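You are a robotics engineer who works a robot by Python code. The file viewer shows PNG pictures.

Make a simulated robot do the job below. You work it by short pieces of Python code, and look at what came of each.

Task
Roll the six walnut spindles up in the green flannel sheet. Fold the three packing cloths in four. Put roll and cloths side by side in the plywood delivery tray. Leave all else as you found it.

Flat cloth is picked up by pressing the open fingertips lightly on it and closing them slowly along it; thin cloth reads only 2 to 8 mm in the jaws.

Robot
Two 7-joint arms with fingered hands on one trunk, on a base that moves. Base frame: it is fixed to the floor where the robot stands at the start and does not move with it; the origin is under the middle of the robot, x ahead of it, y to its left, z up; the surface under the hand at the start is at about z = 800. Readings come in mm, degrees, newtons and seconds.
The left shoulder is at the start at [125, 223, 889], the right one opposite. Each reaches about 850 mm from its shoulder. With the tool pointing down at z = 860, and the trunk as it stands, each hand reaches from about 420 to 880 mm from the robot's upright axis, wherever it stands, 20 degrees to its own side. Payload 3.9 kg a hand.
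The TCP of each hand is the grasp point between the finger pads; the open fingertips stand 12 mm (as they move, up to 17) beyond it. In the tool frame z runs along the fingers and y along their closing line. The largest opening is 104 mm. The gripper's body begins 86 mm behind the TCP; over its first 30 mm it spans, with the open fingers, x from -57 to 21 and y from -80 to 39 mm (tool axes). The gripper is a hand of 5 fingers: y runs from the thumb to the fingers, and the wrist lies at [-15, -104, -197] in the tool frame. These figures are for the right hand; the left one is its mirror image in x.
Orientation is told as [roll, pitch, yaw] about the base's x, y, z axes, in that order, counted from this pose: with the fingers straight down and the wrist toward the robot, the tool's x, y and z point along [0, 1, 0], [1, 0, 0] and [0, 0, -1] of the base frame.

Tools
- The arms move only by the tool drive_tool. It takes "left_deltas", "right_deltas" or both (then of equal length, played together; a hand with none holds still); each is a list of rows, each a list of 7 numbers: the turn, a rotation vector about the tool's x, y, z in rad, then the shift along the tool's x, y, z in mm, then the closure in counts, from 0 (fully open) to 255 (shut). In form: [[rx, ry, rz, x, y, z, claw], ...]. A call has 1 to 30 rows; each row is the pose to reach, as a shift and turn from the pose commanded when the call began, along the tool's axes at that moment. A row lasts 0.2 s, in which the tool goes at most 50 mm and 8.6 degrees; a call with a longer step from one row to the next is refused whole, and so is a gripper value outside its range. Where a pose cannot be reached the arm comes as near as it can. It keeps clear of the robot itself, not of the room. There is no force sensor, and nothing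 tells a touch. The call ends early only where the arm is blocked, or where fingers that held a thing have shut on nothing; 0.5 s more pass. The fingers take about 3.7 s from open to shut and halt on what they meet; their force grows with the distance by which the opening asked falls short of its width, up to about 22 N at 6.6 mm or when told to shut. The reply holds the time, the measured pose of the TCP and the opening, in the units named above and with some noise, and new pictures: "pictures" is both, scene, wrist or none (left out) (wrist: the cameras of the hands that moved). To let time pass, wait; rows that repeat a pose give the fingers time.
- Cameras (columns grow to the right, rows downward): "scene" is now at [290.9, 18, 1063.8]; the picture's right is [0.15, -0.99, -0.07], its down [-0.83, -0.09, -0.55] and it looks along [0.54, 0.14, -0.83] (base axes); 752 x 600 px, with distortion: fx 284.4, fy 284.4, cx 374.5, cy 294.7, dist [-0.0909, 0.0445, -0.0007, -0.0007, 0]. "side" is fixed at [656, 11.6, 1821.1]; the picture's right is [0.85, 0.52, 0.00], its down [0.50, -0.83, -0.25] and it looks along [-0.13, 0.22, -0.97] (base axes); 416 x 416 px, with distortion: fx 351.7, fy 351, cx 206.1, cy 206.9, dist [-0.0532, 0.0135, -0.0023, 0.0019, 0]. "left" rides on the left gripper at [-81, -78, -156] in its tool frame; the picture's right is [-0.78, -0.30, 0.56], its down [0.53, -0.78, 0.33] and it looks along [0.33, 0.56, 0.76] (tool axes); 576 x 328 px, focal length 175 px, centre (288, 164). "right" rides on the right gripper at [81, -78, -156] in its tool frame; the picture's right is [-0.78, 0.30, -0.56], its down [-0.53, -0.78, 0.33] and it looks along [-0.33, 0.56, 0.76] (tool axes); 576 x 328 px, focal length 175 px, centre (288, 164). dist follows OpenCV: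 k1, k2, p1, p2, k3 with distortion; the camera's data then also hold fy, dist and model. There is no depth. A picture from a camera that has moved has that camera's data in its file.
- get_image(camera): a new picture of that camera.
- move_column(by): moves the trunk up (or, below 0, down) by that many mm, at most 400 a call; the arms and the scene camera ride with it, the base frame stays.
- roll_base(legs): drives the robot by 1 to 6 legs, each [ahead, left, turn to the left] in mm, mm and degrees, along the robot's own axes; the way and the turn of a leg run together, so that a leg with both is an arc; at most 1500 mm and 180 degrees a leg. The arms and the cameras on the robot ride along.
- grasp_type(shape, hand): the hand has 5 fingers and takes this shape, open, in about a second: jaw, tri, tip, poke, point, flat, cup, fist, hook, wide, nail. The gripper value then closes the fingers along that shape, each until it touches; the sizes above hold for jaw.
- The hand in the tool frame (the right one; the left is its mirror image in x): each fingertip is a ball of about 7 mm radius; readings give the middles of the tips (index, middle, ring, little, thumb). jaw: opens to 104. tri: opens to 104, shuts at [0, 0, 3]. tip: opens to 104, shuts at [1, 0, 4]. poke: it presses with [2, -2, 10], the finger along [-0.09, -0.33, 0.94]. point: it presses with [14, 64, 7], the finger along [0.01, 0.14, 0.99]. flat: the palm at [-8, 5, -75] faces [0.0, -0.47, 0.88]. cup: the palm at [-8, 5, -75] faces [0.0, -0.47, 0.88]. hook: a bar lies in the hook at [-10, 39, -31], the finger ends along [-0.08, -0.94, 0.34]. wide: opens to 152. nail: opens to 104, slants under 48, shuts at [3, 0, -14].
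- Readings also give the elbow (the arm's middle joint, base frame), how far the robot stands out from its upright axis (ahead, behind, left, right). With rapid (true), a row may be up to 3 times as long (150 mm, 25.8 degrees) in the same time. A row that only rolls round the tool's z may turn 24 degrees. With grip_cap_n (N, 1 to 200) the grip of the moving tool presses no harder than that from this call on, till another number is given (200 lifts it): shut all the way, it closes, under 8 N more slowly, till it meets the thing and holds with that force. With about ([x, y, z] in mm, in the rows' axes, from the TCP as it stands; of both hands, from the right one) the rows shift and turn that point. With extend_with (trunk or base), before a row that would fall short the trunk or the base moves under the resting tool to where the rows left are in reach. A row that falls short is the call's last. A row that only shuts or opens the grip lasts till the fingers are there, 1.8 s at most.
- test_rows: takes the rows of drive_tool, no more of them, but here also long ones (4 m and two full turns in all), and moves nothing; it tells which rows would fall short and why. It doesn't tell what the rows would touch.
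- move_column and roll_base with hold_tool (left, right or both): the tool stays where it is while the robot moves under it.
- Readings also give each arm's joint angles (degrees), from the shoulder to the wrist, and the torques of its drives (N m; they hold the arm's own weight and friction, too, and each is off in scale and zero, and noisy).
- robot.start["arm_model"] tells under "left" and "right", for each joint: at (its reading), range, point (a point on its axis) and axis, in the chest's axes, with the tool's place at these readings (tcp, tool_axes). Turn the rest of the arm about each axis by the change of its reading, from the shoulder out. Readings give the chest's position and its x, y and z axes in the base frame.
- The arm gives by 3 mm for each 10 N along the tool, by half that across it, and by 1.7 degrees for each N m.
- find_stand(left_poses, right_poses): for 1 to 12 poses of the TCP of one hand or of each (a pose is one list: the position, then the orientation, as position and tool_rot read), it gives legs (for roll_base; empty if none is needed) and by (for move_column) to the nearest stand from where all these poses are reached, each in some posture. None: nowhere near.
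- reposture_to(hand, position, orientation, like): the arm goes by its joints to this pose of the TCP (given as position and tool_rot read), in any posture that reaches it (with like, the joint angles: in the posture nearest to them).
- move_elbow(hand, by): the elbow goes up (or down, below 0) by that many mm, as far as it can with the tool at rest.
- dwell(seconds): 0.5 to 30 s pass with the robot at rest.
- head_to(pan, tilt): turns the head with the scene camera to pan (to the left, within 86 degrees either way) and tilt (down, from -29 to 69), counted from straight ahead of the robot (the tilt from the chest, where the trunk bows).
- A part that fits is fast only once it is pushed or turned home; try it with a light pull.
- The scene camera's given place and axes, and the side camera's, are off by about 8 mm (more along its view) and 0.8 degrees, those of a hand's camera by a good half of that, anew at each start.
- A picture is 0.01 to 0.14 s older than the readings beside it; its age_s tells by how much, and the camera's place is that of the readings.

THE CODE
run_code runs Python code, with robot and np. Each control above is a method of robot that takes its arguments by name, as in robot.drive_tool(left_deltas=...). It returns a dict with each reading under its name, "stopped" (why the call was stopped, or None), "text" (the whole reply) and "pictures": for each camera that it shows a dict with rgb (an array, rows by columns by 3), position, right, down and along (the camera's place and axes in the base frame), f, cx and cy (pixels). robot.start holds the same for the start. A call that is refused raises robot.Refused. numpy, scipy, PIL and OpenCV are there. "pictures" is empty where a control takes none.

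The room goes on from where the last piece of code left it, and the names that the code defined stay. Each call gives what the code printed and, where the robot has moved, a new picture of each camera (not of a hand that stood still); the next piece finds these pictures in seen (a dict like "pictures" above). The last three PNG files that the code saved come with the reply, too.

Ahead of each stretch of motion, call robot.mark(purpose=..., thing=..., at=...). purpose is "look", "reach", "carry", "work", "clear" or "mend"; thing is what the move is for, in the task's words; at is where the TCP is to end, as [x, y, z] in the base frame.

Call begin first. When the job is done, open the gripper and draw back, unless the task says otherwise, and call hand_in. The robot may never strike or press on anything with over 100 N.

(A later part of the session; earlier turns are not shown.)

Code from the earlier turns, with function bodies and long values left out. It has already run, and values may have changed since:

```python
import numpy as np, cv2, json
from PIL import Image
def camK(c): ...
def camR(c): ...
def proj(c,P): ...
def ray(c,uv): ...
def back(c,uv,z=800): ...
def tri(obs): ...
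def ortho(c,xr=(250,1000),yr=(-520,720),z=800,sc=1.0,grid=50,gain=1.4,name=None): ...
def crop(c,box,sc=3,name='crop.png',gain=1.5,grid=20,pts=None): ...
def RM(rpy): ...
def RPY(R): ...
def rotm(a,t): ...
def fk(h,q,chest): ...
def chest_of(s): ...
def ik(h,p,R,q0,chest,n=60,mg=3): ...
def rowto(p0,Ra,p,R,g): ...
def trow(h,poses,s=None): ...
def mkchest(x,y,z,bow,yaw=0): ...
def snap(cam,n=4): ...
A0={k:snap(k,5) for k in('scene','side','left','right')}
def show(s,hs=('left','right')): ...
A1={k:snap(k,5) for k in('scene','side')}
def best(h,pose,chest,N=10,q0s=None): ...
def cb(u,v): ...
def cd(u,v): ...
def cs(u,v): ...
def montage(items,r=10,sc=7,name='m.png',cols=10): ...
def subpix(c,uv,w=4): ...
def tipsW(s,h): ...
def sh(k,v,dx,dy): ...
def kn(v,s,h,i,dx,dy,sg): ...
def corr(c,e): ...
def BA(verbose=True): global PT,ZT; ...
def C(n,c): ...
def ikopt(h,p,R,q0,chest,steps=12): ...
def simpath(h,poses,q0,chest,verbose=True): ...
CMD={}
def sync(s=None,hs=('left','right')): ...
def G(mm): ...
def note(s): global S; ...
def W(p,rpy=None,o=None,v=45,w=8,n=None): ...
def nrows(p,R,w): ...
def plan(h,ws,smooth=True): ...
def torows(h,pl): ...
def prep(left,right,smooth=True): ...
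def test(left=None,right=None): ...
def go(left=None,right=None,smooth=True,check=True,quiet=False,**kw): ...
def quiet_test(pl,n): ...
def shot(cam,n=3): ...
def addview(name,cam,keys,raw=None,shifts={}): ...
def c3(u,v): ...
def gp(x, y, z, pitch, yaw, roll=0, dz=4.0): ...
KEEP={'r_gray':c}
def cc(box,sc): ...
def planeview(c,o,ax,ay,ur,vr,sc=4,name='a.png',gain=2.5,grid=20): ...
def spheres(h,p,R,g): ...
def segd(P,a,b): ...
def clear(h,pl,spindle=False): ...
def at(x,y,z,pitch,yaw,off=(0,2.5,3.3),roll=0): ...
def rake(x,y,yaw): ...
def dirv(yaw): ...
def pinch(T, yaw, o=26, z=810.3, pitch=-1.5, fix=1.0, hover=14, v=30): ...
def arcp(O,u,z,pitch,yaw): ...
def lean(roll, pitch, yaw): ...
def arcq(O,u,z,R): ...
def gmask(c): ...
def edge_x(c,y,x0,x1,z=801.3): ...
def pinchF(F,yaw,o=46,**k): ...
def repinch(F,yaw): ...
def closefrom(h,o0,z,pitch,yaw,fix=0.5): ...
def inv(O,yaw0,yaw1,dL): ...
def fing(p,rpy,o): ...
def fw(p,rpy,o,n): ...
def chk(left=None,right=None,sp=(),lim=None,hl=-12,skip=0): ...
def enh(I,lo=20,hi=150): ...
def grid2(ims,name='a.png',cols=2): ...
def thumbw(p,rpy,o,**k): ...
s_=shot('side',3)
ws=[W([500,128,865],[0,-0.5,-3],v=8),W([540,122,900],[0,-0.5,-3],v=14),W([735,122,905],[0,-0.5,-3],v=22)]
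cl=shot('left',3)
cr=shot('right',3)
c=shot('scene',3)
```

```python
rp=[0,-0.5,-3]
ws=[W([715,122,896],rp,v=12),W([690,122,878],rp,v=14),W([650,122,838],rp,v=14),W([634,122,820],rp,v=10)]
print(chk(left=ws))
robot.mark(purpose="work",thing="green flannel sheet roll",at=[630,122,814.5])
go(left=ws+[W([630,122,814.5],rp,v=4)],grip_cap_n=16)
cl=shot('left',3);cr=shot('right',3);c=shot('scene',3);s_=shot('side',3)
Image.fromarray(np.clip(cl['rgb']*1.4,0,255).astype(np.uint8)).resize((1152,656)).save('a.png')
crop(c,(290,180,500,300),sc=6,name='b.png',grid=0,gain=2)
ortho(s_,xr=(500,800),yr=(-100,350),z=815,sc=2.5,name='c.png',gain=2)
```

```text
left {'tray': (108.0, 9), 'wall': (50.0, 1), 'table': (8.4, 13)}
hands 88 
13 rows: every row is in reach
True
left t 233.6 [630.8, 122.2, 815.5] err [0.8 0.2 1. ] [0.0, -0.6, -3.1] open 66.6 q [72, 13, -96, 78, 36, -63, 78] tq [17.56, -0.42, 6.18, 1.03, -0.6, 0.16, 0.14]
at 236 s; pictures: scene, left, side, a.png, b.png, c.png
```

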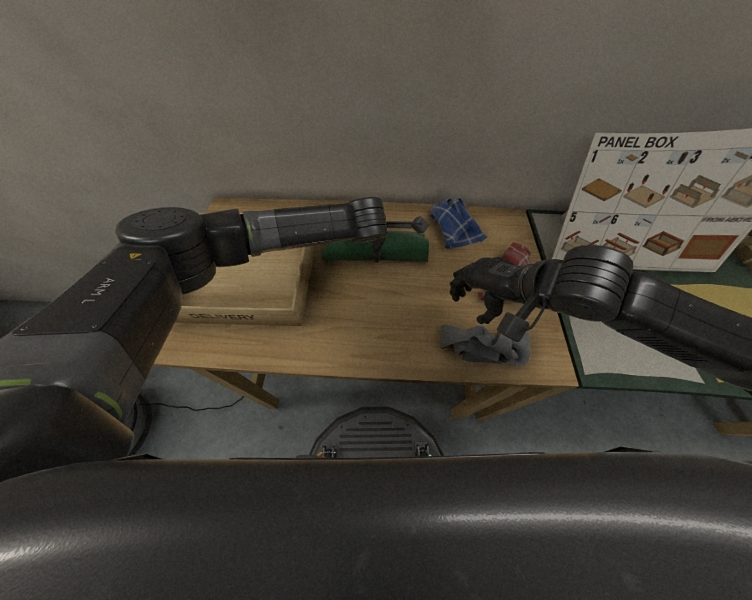

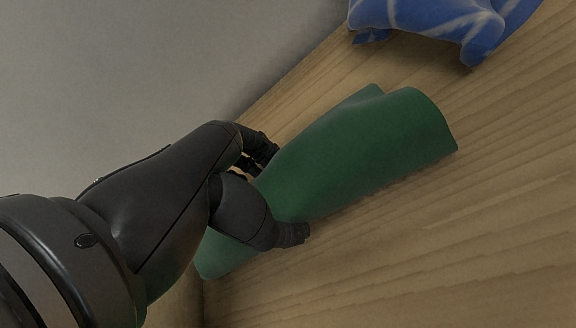

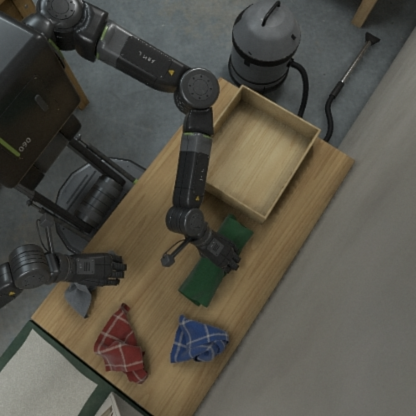

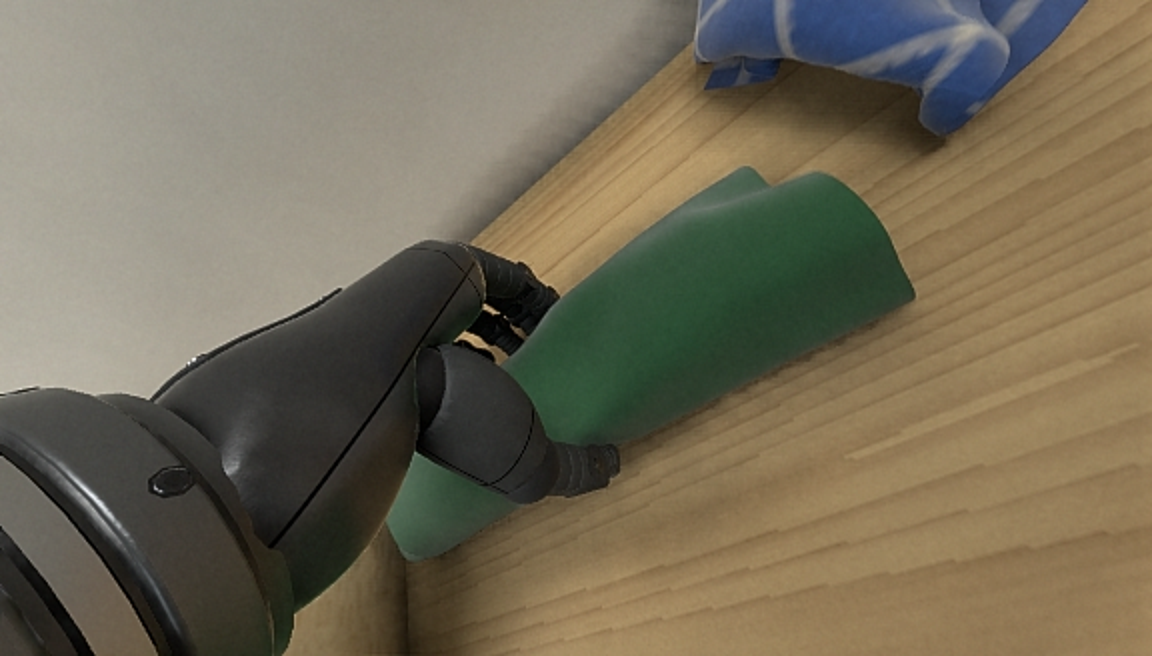

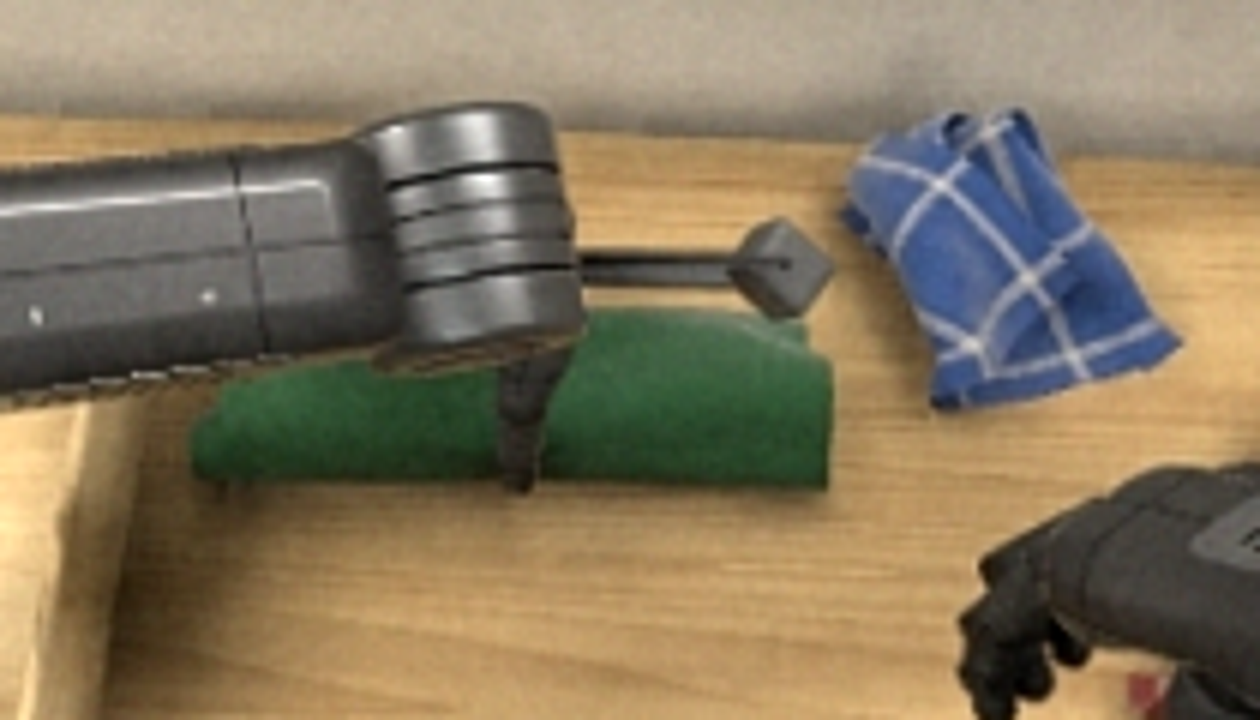

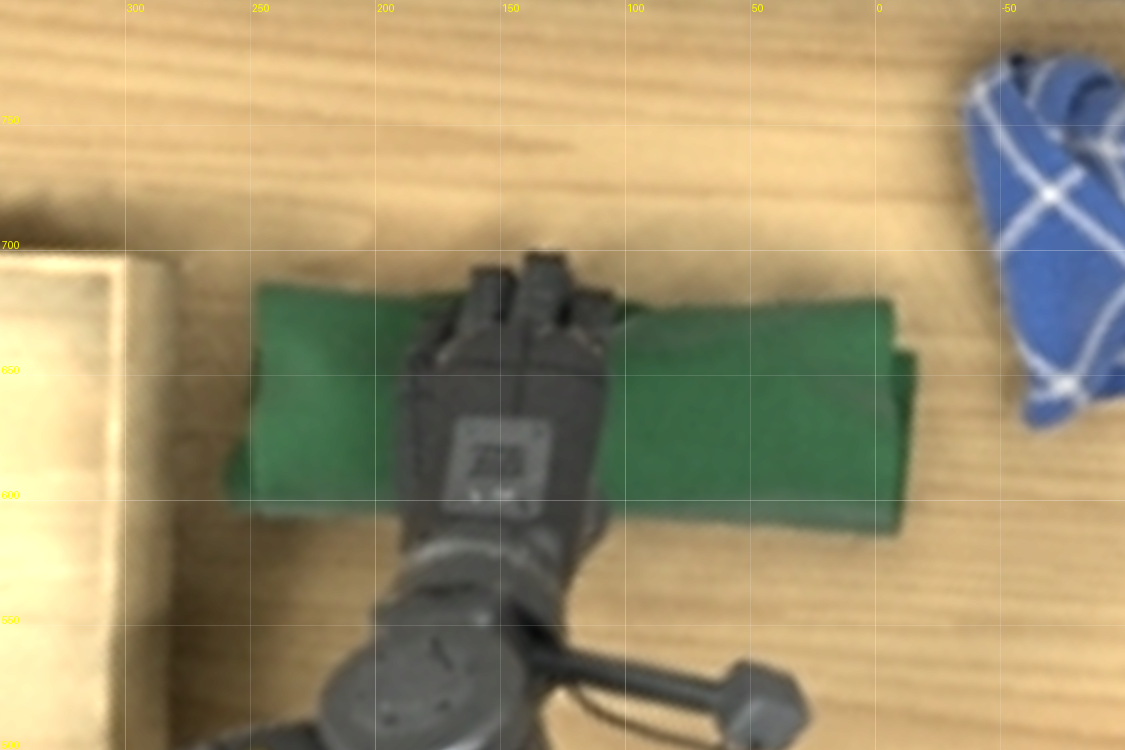

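```python
rp=[0,-0.5,-3]
robot.mark(purpose="clear",thing="green flannel sheet roll",at=[560,150,900])
ws=[W([630,122,815],rp,o=72,n=2),W([630,122,816],rp,o=80,n=2),W([630,122,820],rp,o=90,n=2),W([630,122,860],rp,o=90,v=14),W([560,150,905],[0,-0.5,-15],o=60,v=25)]
print(chk(left=ws))
go(left=ws,smooth=False,grip_cap_n=16)
cl=shot('left',3);cr=shot('right',3);c=shot('scene',3);s_=shot('side',4)
Image.fromarray(np.clip(cl['rgb']*1.4,0,255).astype(np.uint8)).resize((1152,656)).save('a.png')
crop(c,(290,180,600,390),sc=4,name='b.png',grid=0,gain=1.8)
ortho(s_,xr=(280,820),yr=(-330,320),z=810,sc=2,name='c.png',gain=1.8)
```

```text
left {'tray': (103.1, 13), 'wall': (120.8, 6), 'table': (3.2, 1)}
hands 83 
13 rows: every row is in reach
True
left t 240.2 [559.8, 149.8, 904.8] err [-0.2 -0.2 -0.2] [0.0, -0.8, -14.9] open 62.5 q [81, 27, -95, 106, 42, -69, 73] tq [17.06, -0.34, 7.32, 0.14, -0.67, 0.33, -0.01]
at 240 s; pictures: scene, left, side, a.png, b.png, c.png
```

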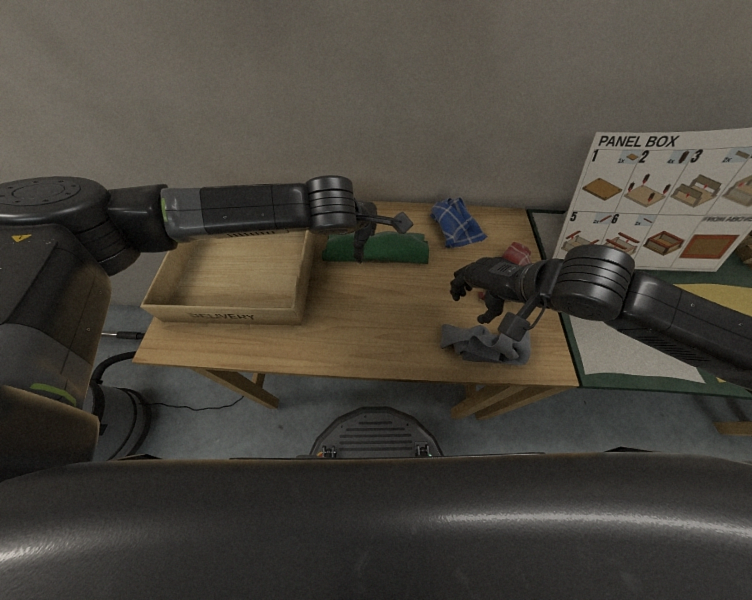

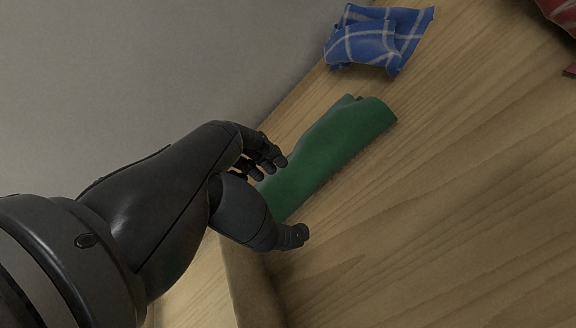

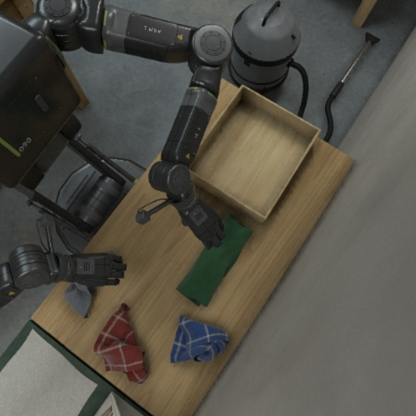

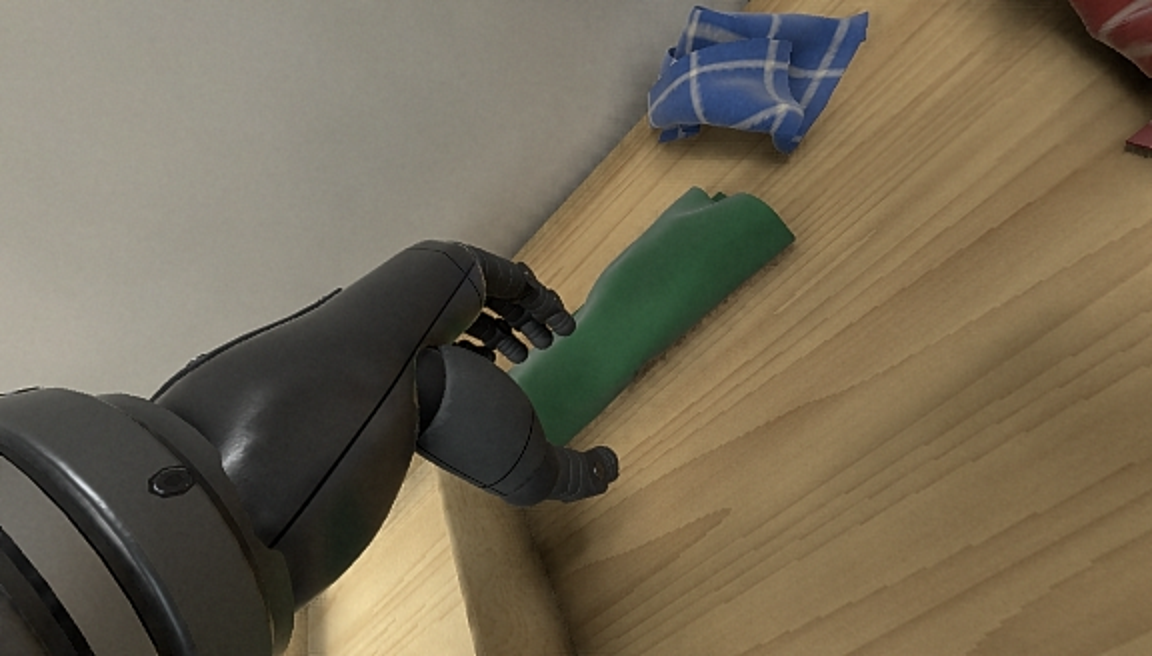

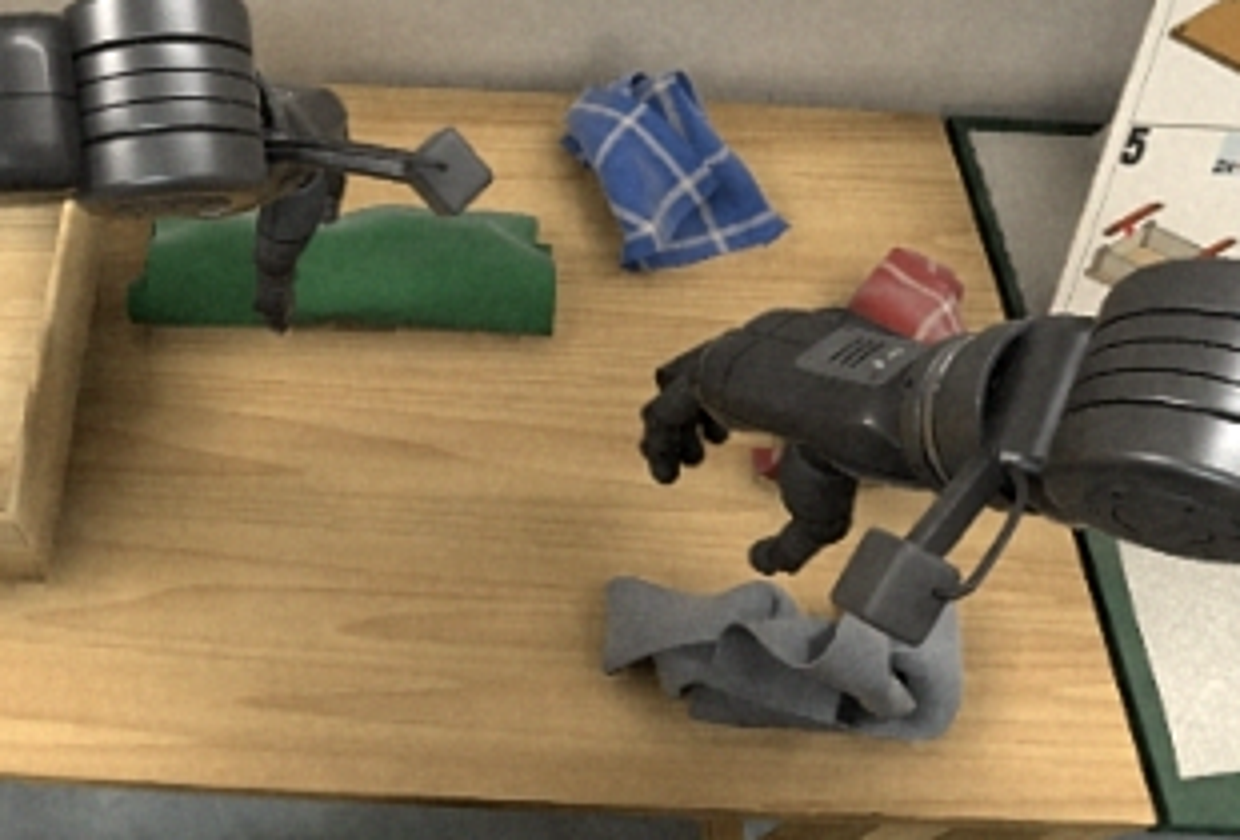

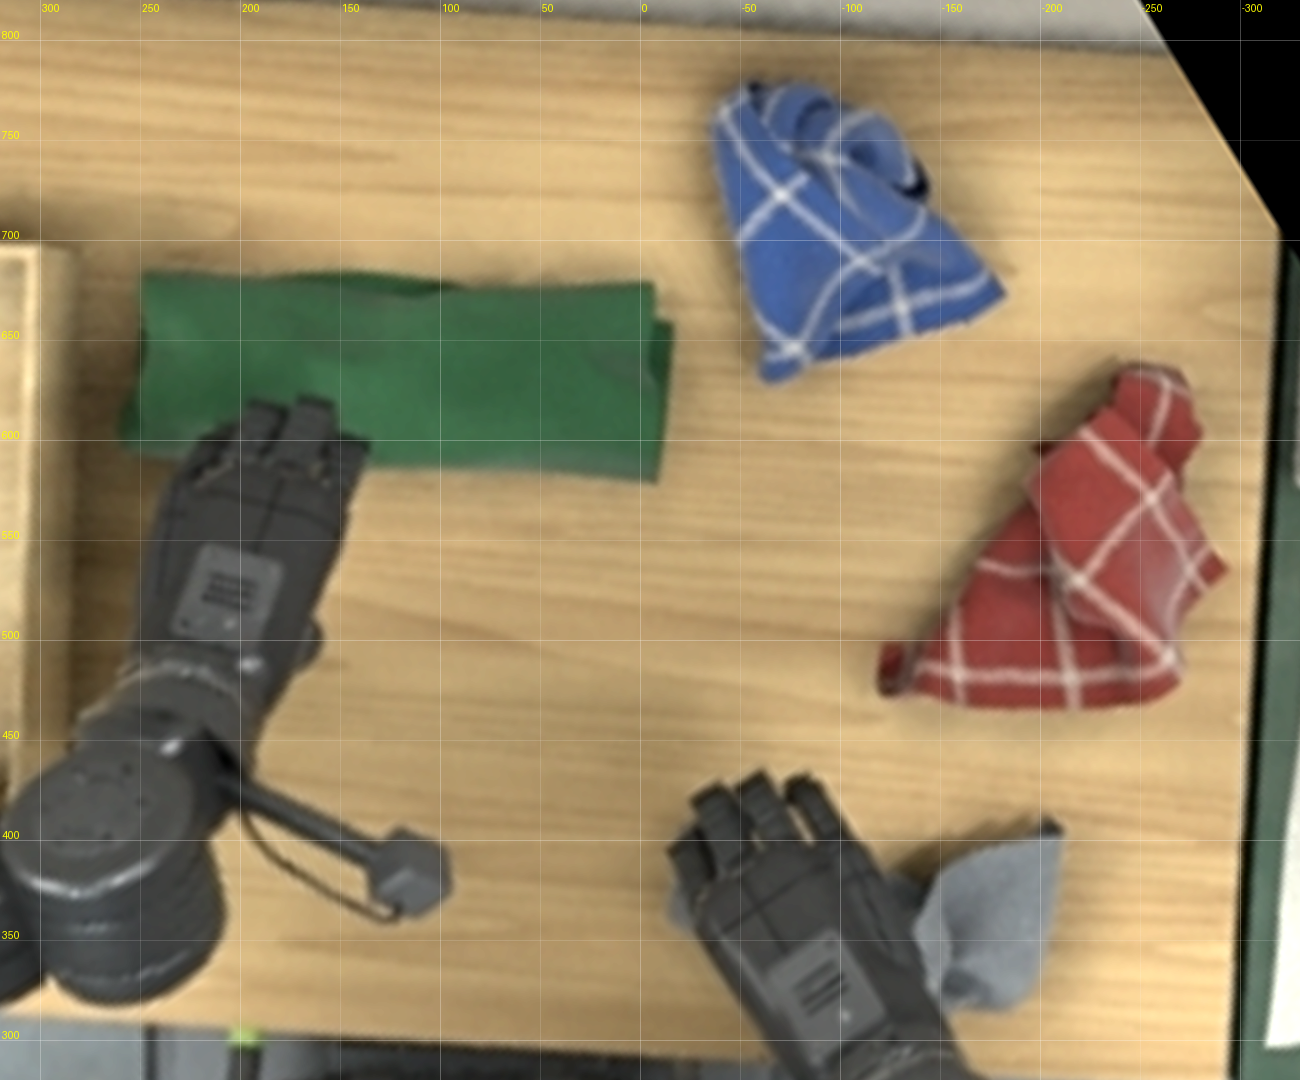

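```python
print(KEEP.keys())
KEEP['l_blue']=cl;KEEP['r_gray2']=cr;KEEP['scene240']=c;KEEP['side240']=s_
Image.fromarray(np.clip(KEEP['r_red']['rgb']*1.3,0,255).astype(np.uint8)).resize((1440,820),Image.BICUBIC).save('a.png')
Image.fromarray(np.clip(KEEP['r_gray']['rgb']*1.3,0,255).astype(np.uint8)).resize((1440,820),Image.BICUBIC).save('b.png')
crop(cr,(180,170,400,328),sc=6,name='c.png',gain=1.6)
```

```text
dict_keys(['r_gray', 'r_red'])
at 240 s; pictures: a.png, b.png, c.png
```

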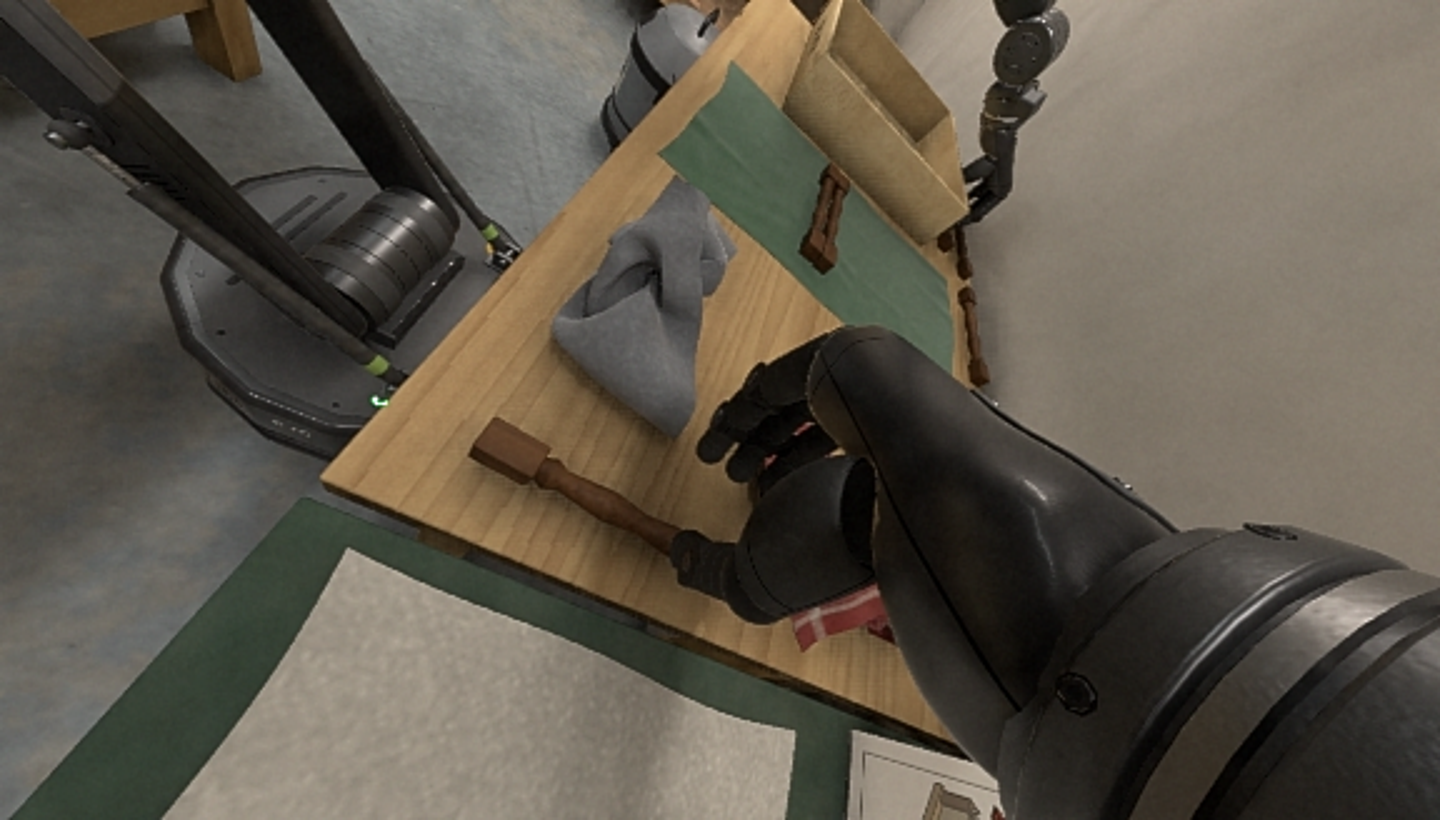

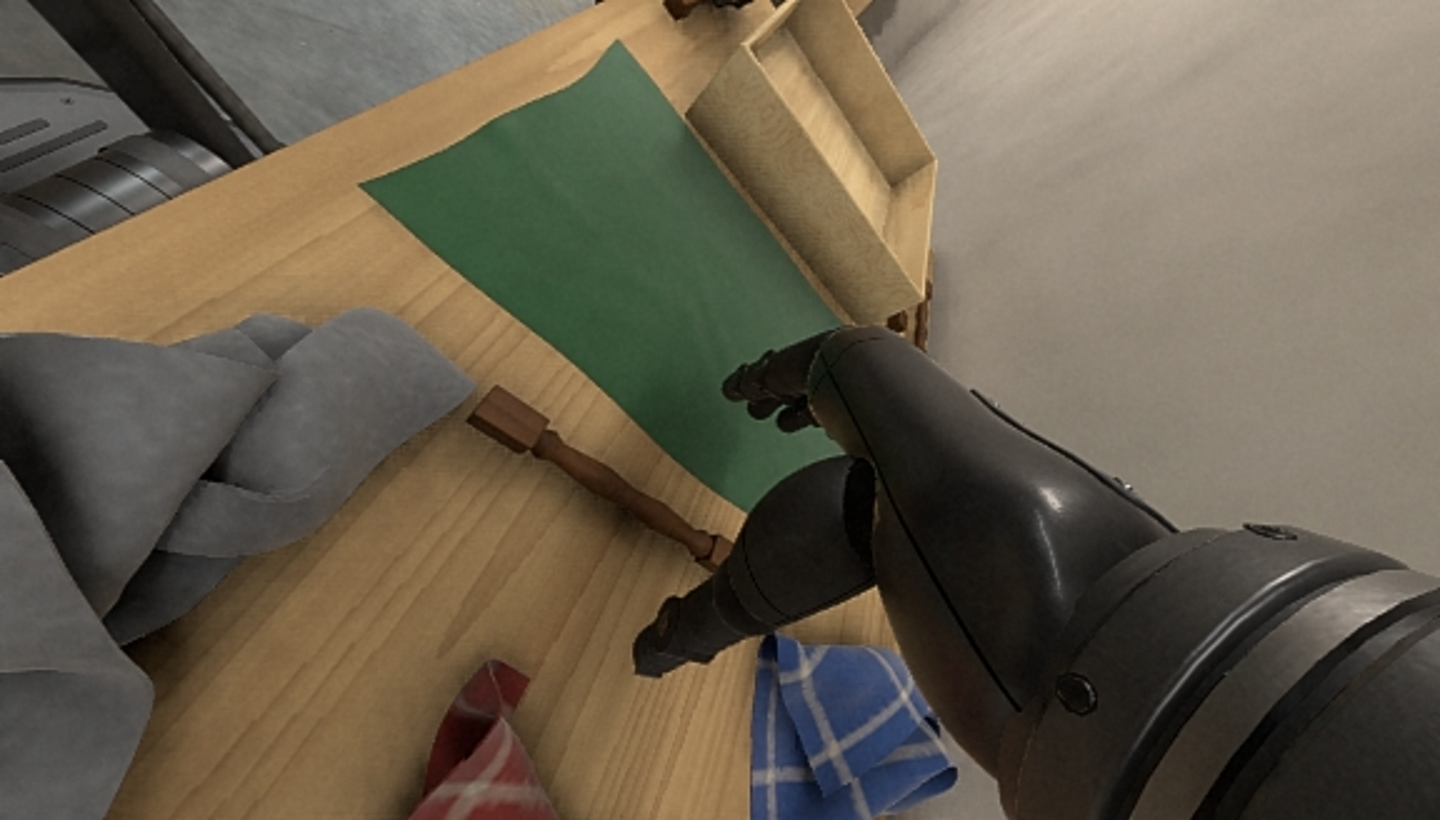

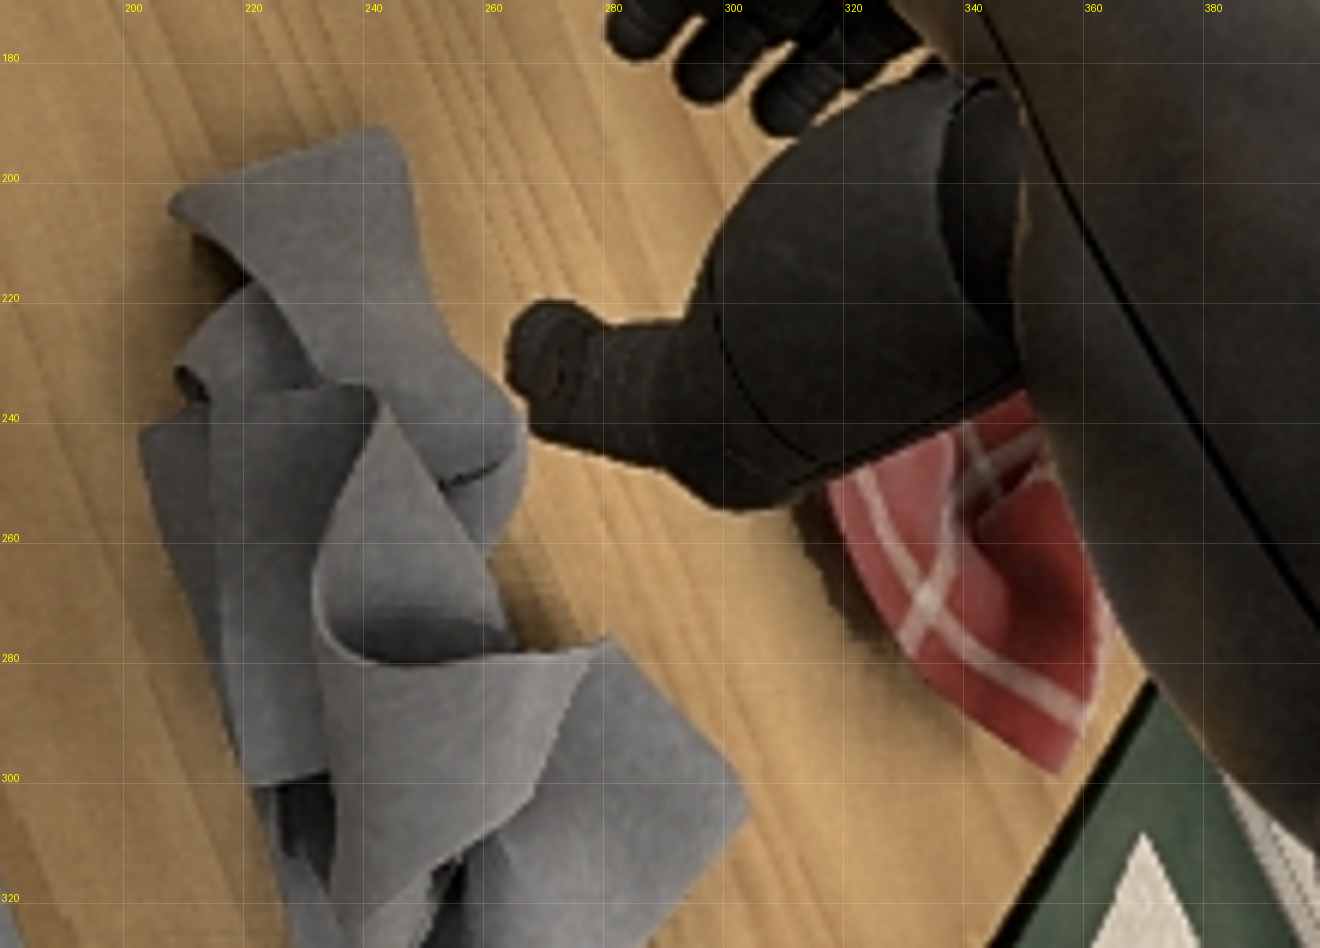

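```python
import time
def around(c,P,half,sc,gain=1.6,grid=10,pts=None):
    u,v=proj(c,np.array([P],float))[0];H,Wd=c['rgb'].shape[:2]
    x0=int(np.clip(u-half,0,Wd-2*half));y0=int(np.clip(v-half,0,H-2*half))
    return crop(c,(x0,y0,x0+2*half,y0+2*half),sc=sc,name=None,gain=gain,grid=grid,pts=pts)
a0=C('scene',A0['scene']);a1=A1['scene']
print(a0['position'],a1['position'],A1['side']['position'],KEEP['side240']['position'],KEEP['scene240']['position'])
Pr=[540,-215,815]
grid2([around(a0,Pr,75,5),around(C('scene',a1),Pr,50,7.5),around(KEEP['side240'],Pr,47,8),around(KEEP['l_blue'],Pr,47,8)],'a.png')
Pb=[700,-100,815]
grid2([around(a0,Pb,47,8),around(KEEP['scene240'],Pb,37,10),around(KEEP['side240'],Pb,37,10),around(KEEP['l_blue'],Pb,62,6)],'b.png')
Pg=[370,-110,815]
grid2([around(a0,Pg,125,3),around(KEEP['scene240'],Pg,53,7),around(C('side',A1['side']),Pg,47,8),around(KEEP['r_red'],Pg,62,6)],'c.png')
```

```text
[ 293.53366346   23.52006272 1061.13110872] [ 100.    18.6 1423.3] [ 656.    11.6 1821.1] [ 656.32644974   11.01017729 1827.65571691] [ 152.78936777  131.06765399 1379.9357809 ]
at 240 s; pictures: a.png, b.png, c.png
```

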